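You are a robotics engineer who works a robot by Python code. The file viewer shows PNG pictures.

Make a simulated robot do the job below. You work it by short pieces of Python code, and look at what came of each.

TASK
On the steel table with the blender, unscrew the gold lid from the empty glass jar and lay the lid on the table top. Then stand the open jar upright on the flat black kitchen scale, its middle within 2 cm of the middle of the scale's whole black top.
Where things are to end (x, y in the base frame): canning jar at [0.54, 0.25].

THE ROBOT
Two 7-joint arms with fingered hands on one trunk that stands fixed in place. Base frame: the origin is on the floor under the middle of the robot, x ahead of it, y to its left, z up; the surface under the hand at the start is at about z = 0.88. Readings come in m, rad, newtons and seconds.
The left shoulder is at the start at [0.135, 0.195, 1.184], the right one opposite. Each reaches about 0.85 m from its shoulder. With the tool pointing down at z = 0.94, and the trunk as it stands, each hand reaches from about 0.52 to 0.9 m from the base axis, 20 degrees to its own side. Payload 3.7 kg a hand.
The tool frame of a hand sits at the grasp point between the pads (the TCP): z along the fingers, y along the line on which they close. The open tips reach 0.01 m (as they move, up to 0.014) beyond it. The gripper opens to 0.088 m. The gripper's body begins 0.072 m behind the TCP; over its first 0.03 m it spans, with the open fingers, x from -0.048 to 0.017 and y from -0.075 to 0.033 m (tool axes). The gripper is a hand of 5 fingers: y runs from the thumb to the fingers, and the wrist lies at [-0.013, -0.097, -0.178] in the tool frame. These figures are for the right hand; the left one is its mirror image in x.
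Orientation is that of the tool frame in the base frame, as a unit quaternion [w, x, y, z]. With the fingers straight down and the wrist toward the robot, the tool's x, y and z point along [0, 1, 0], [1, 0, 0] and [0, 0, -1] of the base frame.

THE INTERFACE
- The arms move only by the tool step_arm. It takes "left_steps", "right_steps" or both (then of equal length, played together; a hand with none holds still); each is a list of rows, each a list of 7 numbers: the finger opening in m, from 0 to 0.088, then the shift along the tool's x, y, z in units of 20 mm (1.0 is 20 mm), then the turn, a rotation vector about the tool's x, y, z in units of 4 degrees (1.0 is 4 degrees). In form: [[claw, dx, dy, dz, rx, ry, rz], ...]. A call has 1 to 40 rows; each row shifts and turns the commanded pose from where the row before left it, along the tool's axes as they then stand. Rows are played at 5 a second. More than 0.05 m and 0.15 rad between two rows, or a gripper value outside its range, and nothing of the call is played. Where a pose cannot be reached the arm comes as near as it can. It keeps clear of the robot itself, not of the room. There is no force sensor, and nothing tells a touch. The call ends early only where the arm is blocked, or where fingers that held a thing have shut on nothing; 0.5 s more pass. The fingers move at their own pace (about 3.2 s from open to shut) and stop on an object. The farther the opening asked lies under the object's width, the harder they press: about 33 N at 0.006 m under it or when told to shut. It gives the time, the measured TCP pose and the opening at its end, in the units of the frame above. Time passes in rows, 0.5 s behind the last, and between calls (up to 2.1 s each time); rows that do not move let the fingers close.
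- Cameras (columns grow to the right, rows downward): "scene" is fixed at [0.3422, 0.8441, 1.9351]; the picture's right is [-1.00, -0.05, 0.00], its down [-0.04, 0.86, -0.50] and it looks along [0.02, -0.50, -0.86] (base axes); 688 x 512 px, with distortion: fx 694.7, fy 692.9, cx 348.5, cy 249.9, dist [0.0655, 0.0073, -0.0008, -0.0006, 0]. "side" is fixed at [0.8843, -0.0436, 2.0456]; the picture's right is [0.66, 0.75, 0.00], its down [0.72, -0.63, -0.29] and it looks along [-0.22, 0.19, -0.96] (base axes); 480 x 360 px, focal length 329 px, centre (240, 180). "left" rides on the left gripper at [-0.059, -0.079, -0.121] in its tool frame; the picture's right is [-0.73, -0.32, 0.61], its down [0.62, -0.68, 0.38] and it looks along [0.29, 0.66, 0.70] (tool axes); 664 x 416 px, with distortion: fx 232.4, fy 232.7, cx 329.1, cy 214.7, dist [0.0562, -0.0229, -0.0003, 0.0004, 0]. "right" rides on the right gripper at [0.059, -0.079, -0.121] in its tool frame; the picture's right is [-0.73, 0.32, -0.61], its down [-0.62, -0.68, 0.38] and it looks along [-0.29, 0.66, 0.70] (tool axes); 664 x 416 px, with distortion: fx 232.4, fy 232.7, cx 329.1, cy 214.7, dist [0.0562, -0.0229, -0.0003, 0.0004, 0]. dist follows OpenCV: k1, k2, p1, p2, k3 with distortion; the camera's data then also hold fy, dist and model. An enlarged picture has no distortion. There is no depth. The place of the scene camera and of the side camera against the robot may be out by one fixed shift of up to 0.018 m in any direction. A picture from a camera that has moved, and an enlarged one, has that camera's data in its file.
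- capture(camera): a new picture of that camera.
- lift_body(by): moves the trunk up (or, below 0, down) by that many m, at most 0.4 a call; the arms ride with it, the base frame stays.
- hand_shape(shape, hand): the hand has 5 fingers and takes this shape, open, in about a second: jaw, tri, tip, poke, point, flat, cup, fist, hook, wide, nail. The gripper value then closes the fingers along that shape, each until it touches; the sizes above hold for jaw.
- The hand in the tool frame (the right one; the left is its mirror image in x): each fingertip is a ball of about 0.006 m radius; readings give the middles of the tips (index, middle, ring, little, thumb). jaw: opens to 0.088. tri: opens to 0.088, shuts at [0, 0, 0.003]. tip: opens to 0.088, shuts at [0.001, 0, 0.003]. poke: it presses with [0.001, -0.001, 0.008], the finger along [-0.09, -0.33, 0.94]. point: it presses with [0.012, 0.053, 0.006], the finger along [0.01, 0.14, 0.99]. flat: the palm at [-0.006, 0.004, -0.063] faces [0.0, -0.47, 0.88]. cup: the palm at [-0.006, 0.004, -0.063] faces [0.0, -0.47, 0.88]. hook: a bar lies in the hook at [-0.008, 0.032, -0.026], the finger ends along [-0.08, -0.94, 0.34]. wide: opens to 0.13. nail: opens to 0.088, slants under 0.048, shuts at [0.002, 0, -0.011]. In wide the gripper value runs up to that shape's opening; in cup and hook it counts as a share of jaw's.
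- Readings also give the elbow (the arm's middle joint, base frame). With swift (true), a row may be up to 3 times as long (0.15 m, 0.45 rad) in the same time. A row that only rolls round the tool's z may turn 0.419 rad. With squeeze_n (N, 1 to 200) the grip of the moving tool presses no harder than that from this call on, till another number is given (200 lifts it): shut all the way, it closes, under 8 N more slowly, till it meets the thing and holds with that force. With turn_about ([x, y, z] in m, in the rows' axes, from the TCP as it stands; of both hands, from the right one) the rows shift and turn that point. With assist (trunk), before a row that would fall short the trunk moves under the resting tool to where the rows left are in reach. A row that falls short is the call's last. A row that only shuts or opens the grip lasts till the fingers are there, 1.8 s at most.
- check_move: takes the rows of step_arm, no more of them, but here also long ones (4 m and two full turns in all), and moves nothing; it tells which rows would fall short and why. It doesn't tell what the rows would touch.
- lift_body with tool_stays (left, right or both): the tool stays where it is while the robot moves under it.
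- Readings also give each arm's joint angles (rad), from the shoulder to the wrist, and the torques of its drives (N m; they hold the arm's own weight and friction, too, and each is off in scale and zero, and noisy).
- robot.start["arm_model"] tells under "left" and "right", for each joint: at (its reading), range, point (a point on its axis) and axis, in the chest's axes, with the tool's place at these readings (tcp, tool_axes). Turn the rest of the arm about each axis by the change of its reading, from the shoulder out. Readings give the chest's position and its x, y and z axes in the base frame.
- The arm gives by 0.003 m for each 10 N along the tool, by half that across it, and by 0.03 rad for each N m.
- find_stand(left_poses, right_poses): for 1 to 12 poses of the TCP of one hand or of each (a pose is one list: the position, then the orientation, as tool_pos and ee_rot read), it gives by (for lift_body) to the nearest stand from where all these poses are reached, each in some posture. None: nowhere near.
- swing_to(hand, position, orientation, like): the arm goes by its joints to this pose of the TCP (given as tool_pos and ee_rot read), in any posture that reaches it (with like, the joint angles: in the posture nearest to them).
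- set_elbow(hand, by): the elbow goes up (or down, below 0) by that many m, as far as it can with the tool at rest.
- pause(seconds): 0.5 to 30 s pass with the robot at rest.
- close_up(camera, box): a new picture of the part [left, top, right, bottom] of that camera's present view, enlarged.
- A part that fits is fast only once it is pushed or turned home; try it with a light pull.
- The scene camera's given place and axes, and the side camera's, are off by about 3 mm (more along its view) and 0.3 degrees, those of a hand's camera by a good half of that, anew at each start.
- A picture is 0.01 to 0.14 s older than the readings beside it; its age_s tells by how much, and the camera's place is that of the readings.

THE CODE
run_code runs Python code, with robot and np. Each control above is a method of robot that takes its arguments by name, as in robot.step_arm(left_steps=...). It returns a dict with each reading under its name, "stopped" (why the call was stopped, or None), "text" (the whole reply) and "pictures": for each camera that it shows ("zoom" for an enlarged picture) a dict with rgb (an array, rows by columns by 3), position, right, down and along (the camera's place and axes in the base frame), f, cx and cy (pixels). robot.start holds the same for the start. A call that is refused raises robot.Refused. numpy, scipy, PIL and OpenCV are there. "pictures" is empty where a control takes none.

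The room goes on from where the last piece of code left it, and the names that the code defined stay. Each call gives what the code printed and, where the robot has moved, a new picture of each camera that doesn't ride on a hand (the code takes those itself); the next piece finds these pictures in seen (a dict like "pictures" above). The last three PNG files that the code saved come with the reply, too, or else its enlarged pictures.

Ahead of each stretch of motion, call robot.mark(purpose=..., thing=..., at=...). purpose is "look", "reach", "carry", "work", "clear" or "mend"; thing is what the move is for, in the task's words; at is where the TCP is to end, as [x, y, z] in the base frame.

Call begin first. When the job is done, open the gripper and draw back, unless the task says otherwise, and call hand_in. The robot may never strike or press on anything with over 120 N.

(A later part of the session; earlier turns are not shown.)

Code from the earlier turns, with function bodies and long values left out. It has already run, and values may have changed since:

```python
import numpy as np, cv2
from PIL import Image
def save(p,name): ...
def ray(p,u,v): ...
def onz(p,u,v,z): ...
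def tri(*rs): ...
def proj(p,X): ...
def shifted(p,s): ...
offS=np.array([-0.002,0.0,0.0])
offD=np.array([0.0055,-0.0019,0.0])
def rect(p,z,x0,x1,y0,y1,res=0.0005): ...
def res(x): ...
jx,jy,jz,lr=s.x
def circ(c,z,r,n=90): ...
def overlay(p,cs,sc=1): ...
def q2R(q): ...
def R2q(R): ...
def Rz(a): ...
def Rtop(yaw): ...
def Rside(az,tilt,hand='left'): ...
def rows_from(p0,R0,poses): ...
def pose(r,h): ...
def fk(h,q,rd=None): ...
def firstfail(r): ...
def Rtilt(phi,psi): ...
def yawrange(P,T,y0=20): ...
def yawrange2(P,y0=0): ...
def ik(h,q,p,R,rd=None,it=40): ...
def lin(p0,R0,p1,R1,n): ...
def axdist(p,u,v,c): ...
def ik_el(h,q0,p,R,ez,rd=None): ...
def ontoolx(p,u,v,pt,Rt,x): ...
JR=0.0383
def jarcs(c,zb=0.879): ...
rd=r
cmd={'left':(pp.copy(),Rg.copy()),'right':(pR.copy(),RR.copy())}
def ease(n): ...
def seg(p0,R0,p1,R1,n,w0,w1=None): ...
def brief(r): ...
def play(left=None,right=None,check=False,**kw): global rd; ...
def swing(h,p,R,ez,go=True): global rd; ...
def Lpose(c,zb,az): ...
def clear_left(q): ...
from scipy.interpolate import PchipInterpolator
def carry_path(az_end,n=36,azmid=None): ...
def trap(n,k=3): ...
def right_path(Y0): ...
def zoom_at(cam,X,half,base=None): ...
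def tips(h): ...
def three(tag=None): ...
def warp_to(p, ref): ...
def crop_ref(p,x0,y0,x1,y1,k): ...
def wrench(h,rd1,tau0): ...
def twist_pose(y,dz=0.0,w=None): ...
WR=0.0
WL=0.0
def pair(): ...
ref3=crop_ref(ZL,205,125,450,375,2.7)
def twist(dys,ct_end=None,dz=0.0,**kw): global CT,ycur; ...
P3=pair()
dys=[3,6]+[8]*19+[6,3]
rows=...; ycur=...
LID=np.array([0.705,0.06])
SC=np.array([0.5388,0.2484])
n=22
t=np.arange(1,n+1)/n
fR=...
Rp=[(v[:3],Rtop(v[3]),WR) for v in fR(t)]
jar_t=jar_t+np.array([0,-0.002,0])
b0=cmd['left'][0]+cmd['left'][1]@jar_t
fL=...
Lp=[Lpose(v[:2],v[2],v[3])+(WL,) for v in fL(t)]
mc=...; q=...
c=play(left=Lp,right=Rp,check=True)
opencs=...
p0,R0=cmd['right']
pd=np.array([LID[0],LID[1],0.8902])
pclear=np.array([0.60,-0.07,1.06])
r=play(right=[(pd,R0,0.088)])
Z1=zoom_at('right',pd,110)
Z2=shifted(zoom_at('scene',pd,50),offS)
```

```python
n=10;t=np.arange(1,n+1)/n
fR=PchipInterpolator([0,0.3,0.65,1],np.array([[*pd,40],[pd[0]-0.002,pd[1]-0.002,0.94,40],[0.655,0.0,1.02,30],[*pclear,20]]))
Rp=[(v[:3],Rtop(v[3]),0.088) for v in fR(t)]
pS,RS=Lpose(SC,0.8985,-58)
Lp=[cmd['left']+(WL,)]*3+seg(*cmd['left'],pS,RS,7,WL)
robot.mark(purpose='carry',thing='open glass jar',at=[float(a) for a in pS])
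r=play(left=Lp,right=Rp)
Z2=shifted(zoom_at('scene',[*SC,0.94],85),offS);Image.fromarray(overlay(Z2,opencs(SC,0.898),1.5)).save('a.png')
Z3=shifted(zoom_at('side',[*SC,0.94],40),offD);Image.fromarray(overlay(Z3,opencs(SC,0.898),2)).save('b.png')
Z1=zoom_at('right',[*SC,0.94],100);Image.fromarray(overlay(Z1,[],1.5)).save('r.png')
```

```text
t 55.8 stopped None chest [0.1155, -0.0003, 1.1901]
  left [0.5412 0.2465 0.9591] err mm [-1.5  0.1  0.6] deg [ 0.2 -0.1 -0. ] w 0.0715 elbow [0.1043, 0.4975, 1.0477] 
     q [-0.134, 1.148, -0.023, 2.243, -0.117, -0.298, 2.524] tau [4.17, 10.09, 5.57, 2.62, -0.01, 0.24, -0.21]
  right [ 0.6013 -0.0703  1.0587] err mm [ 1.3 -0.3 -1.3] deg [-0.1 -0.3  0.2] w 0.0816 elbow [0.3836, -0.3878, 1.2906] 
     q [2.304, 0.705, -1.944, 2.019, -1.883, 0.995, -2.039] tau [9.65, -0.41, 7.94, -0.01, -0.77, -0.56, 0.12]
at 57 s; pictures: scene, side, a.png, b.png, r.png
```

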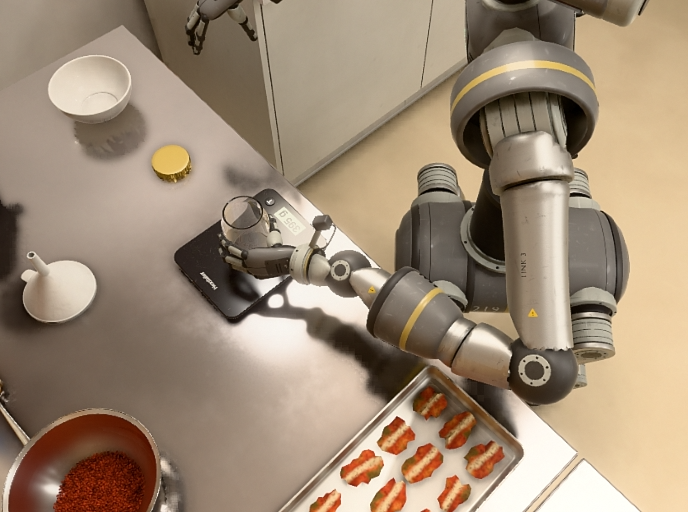

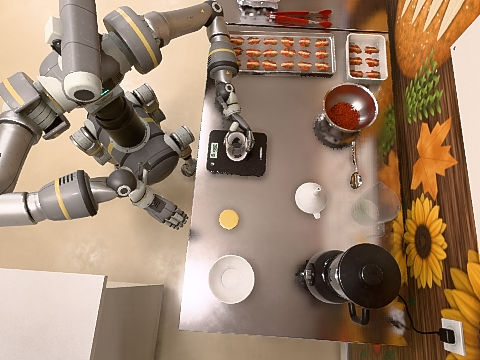

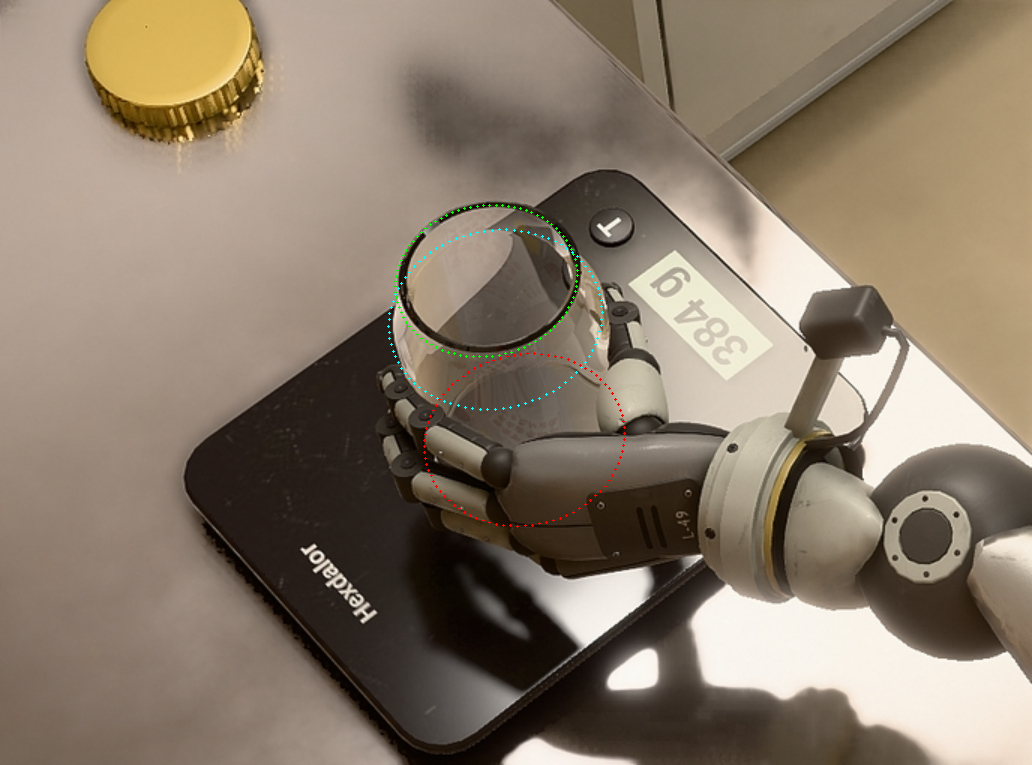

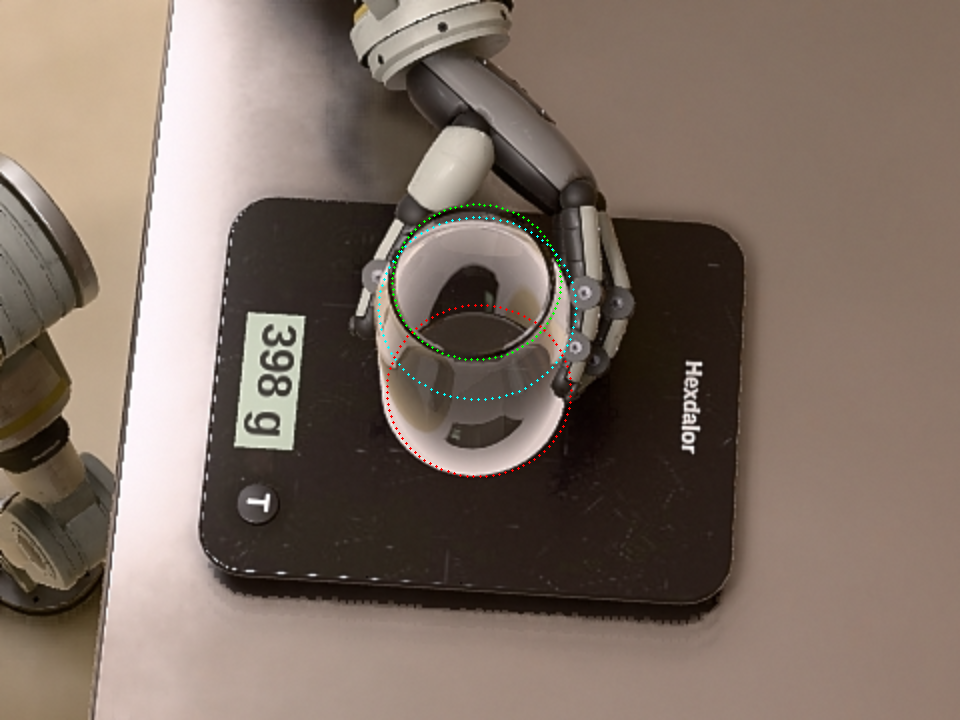

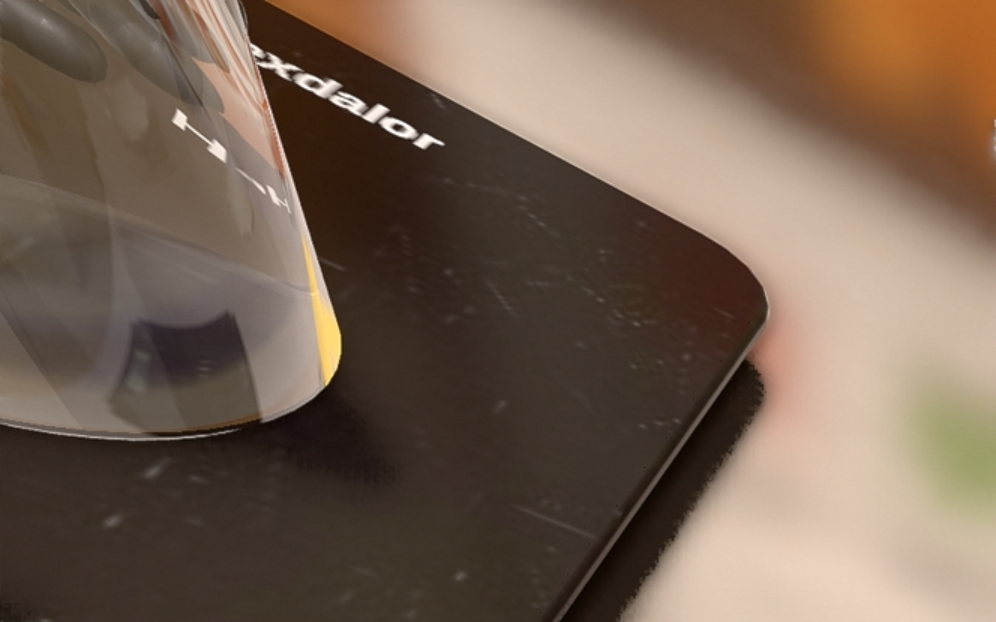

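```python
fw2=Rz(-58)[:,0]
pe=pS-0.15*fw2+np.array([0,0.01,0.085])
f=PchipInterpolator([0,0.15,0.5,0.85,1],np.array([pS,pS-0.014*fw2+[0,0,0.004],pS-0.075*fw2+[0,0,0.028],pS-0.138*fw2+[0,0.008,0.075],pe]))
back=[(f(t),RS,0.12) for t in np.arange(1,10)/9]
c=play(left=back,check=True);print(c['text'][:160])
q=np.array(rd['left_joint angles'])
for p,R,w in back: q,e=ik('left',q,p,R,rd);print(clear_left(q),end=' ')
if c['text'].startswith('every'):
    robot.mark(purpose='clear',thing='open glass jar',at=[float(a) for a in pe])
    r=play(left=[(pS,RS,0.12)]);print(r['left_fingertips'])
    ft=np.array(r['left_fingertips'])
    if ft[:3,1].min()>0.055 and ft[4,1]<-0.055:
        r=play(left=back)
    Z2=shifted(zoom_at('scene',[*SC,0.93],90),offS);Image.fromarray(overlay(Z2,opencs(SC,0.897),1.5)).save('a.png')
    Z3=shifted(zoom_at('side',[*SC,0.93],40),offD);Image.fromarray(overlay(Z3,opencs(SC,0.897),2)).save('b.png')
    Z1=robot.capture(camera='left')['pictures']['left'];Image.fromarray(overlay(Z1,opencs(SC,0.899),1.5)).save('l.png')
```

```text
every row is in reach
left fingertips at the last pose, as now bent (base frame): [[0.498, 0.399, 1.047], [0.496, 0.403, 1.034], [0.492, 0.409, 1.021], [0.482, 
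0.053 0.059 0.068 0.078 0.091 0.11 0.126 0.135 0.139 t 61.3 stopped None chest [0.1156, -0.0004, 1.1901]
  left [0.5439 0.2474 0.9577] err mm [ 1.2  1.  -0.8] deg [ 0.2  0.1 -0.1] w 0.1209 elbow [0.1068, 0.5018, 1.0472] 
     q [-0.127, 1.152, -0.03, 2.241, -0.113, -0.3, 2.522] tau [5.84, 9.91, 5.49, 2.34, -0.15, 0.32, -0.1]
  right [ 0.6015 -0.0701  1.059 ] err mm [ 1.5 -0.1 -1. ] deg [-0.1 -0.3  0.2] w 0.0816 elbow [0.388, -0.3893, 1.2943] 
     q [2.304, 0.705, -1.944, 2.019, -1.881, 0.995, -2.04] tau [9.37, -1.39, 7.58, -0.27, -0.72, -0.49, 0.09]
[[-0.0051, 0.065, -0.0084], [0.0093, 0.0661, -0.0065], [0.0232, 0.0666, -0.0098], [0.0368, 0.0609, -0.0274], [-0.0002, -0.0663, -0.0089]]
t 64.3 stopped None chest [0.1164, -0.0008, 1.1884]
  left [0.464  0.3855 1.0442] err mm [0.8 1.9 0.7] deg [-0.2 -0.3 -0.1] w 0.1208 elbow [-0.0092, 0.4921, 1.1525] 
     q [-1.166, 1.028, 1.157, 2.213, -0.328, 0.206, 3.004] tau [0.54, 1.91, 6.25, 1.08, 0.22, 0.0, -0.06]
  right [ 0.6015 -0.0701  1.0589] err mm [ 1.5 -0.1 -1.1] deg [-0.1 -0.3  0.2] w 0.0816 elbow [0.3851, -0.3902, 1.2906] 
     q [2.307, 0.705, -1.943, 2.021, -1.88, 0.998, -2.04] tau [9.56, -0.77, 7.61, -0.15, -0.75, -0.49, 0.08]
at 66 s; pictures: scene, side, a.png, b.png, l.png
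```

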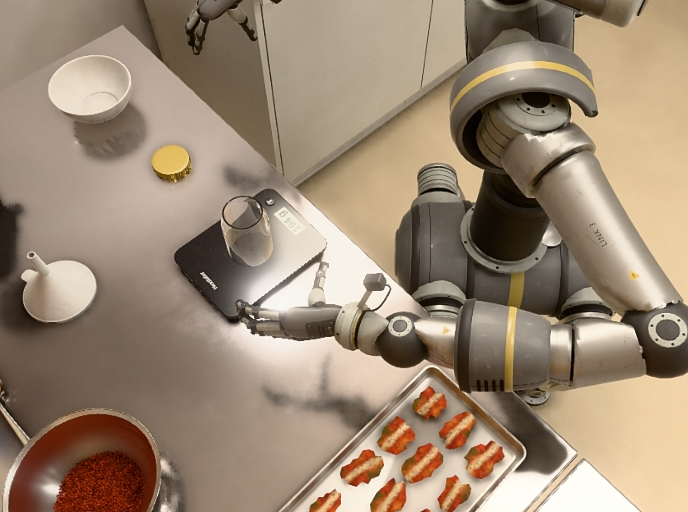

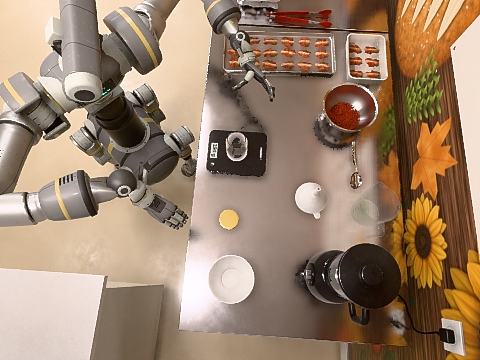

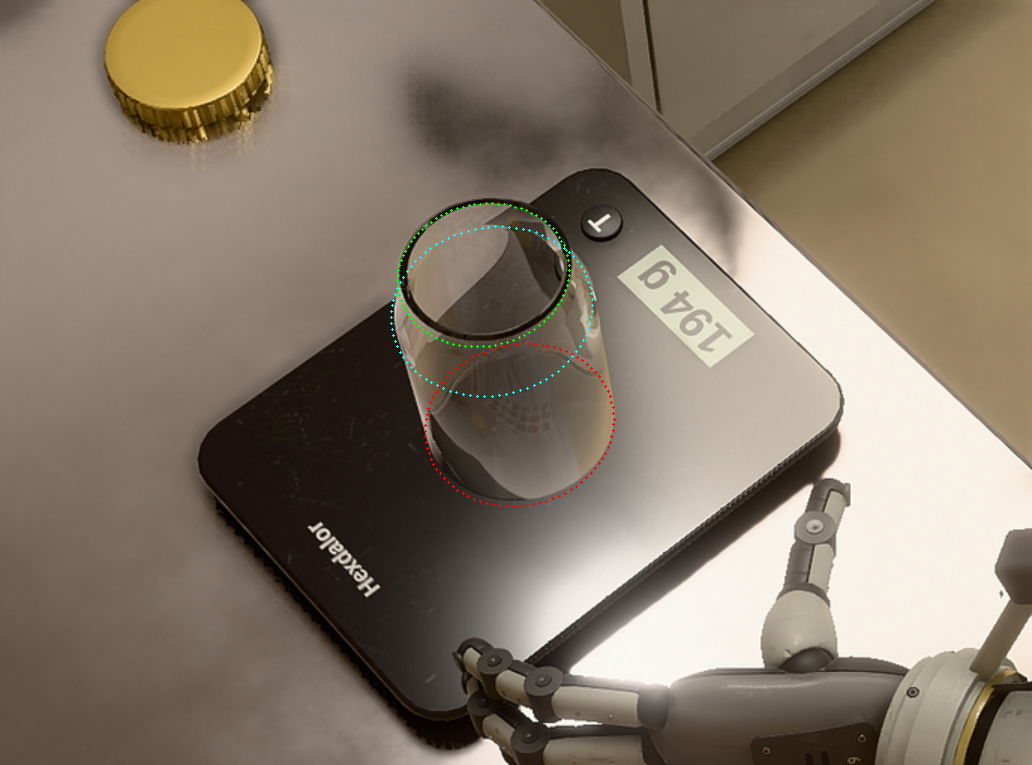

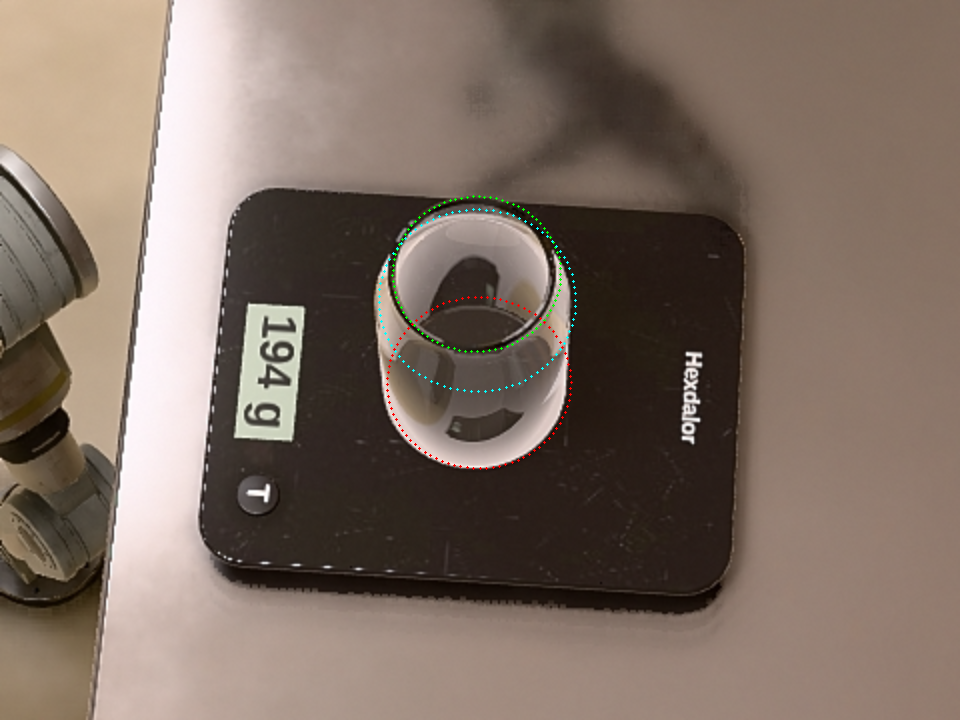

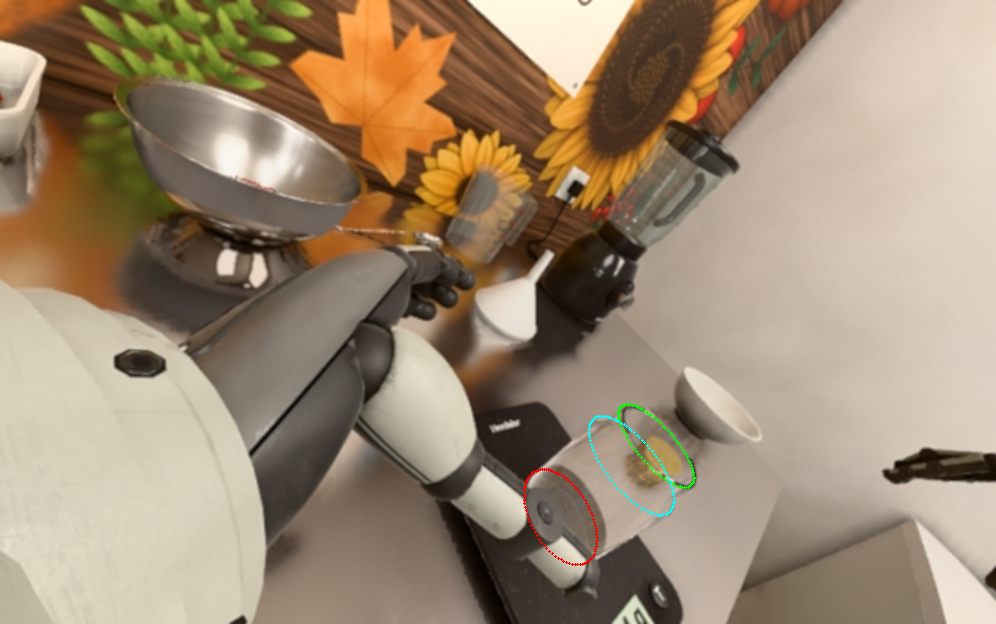

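Request:
hand_in()

```text
Handed in.
```

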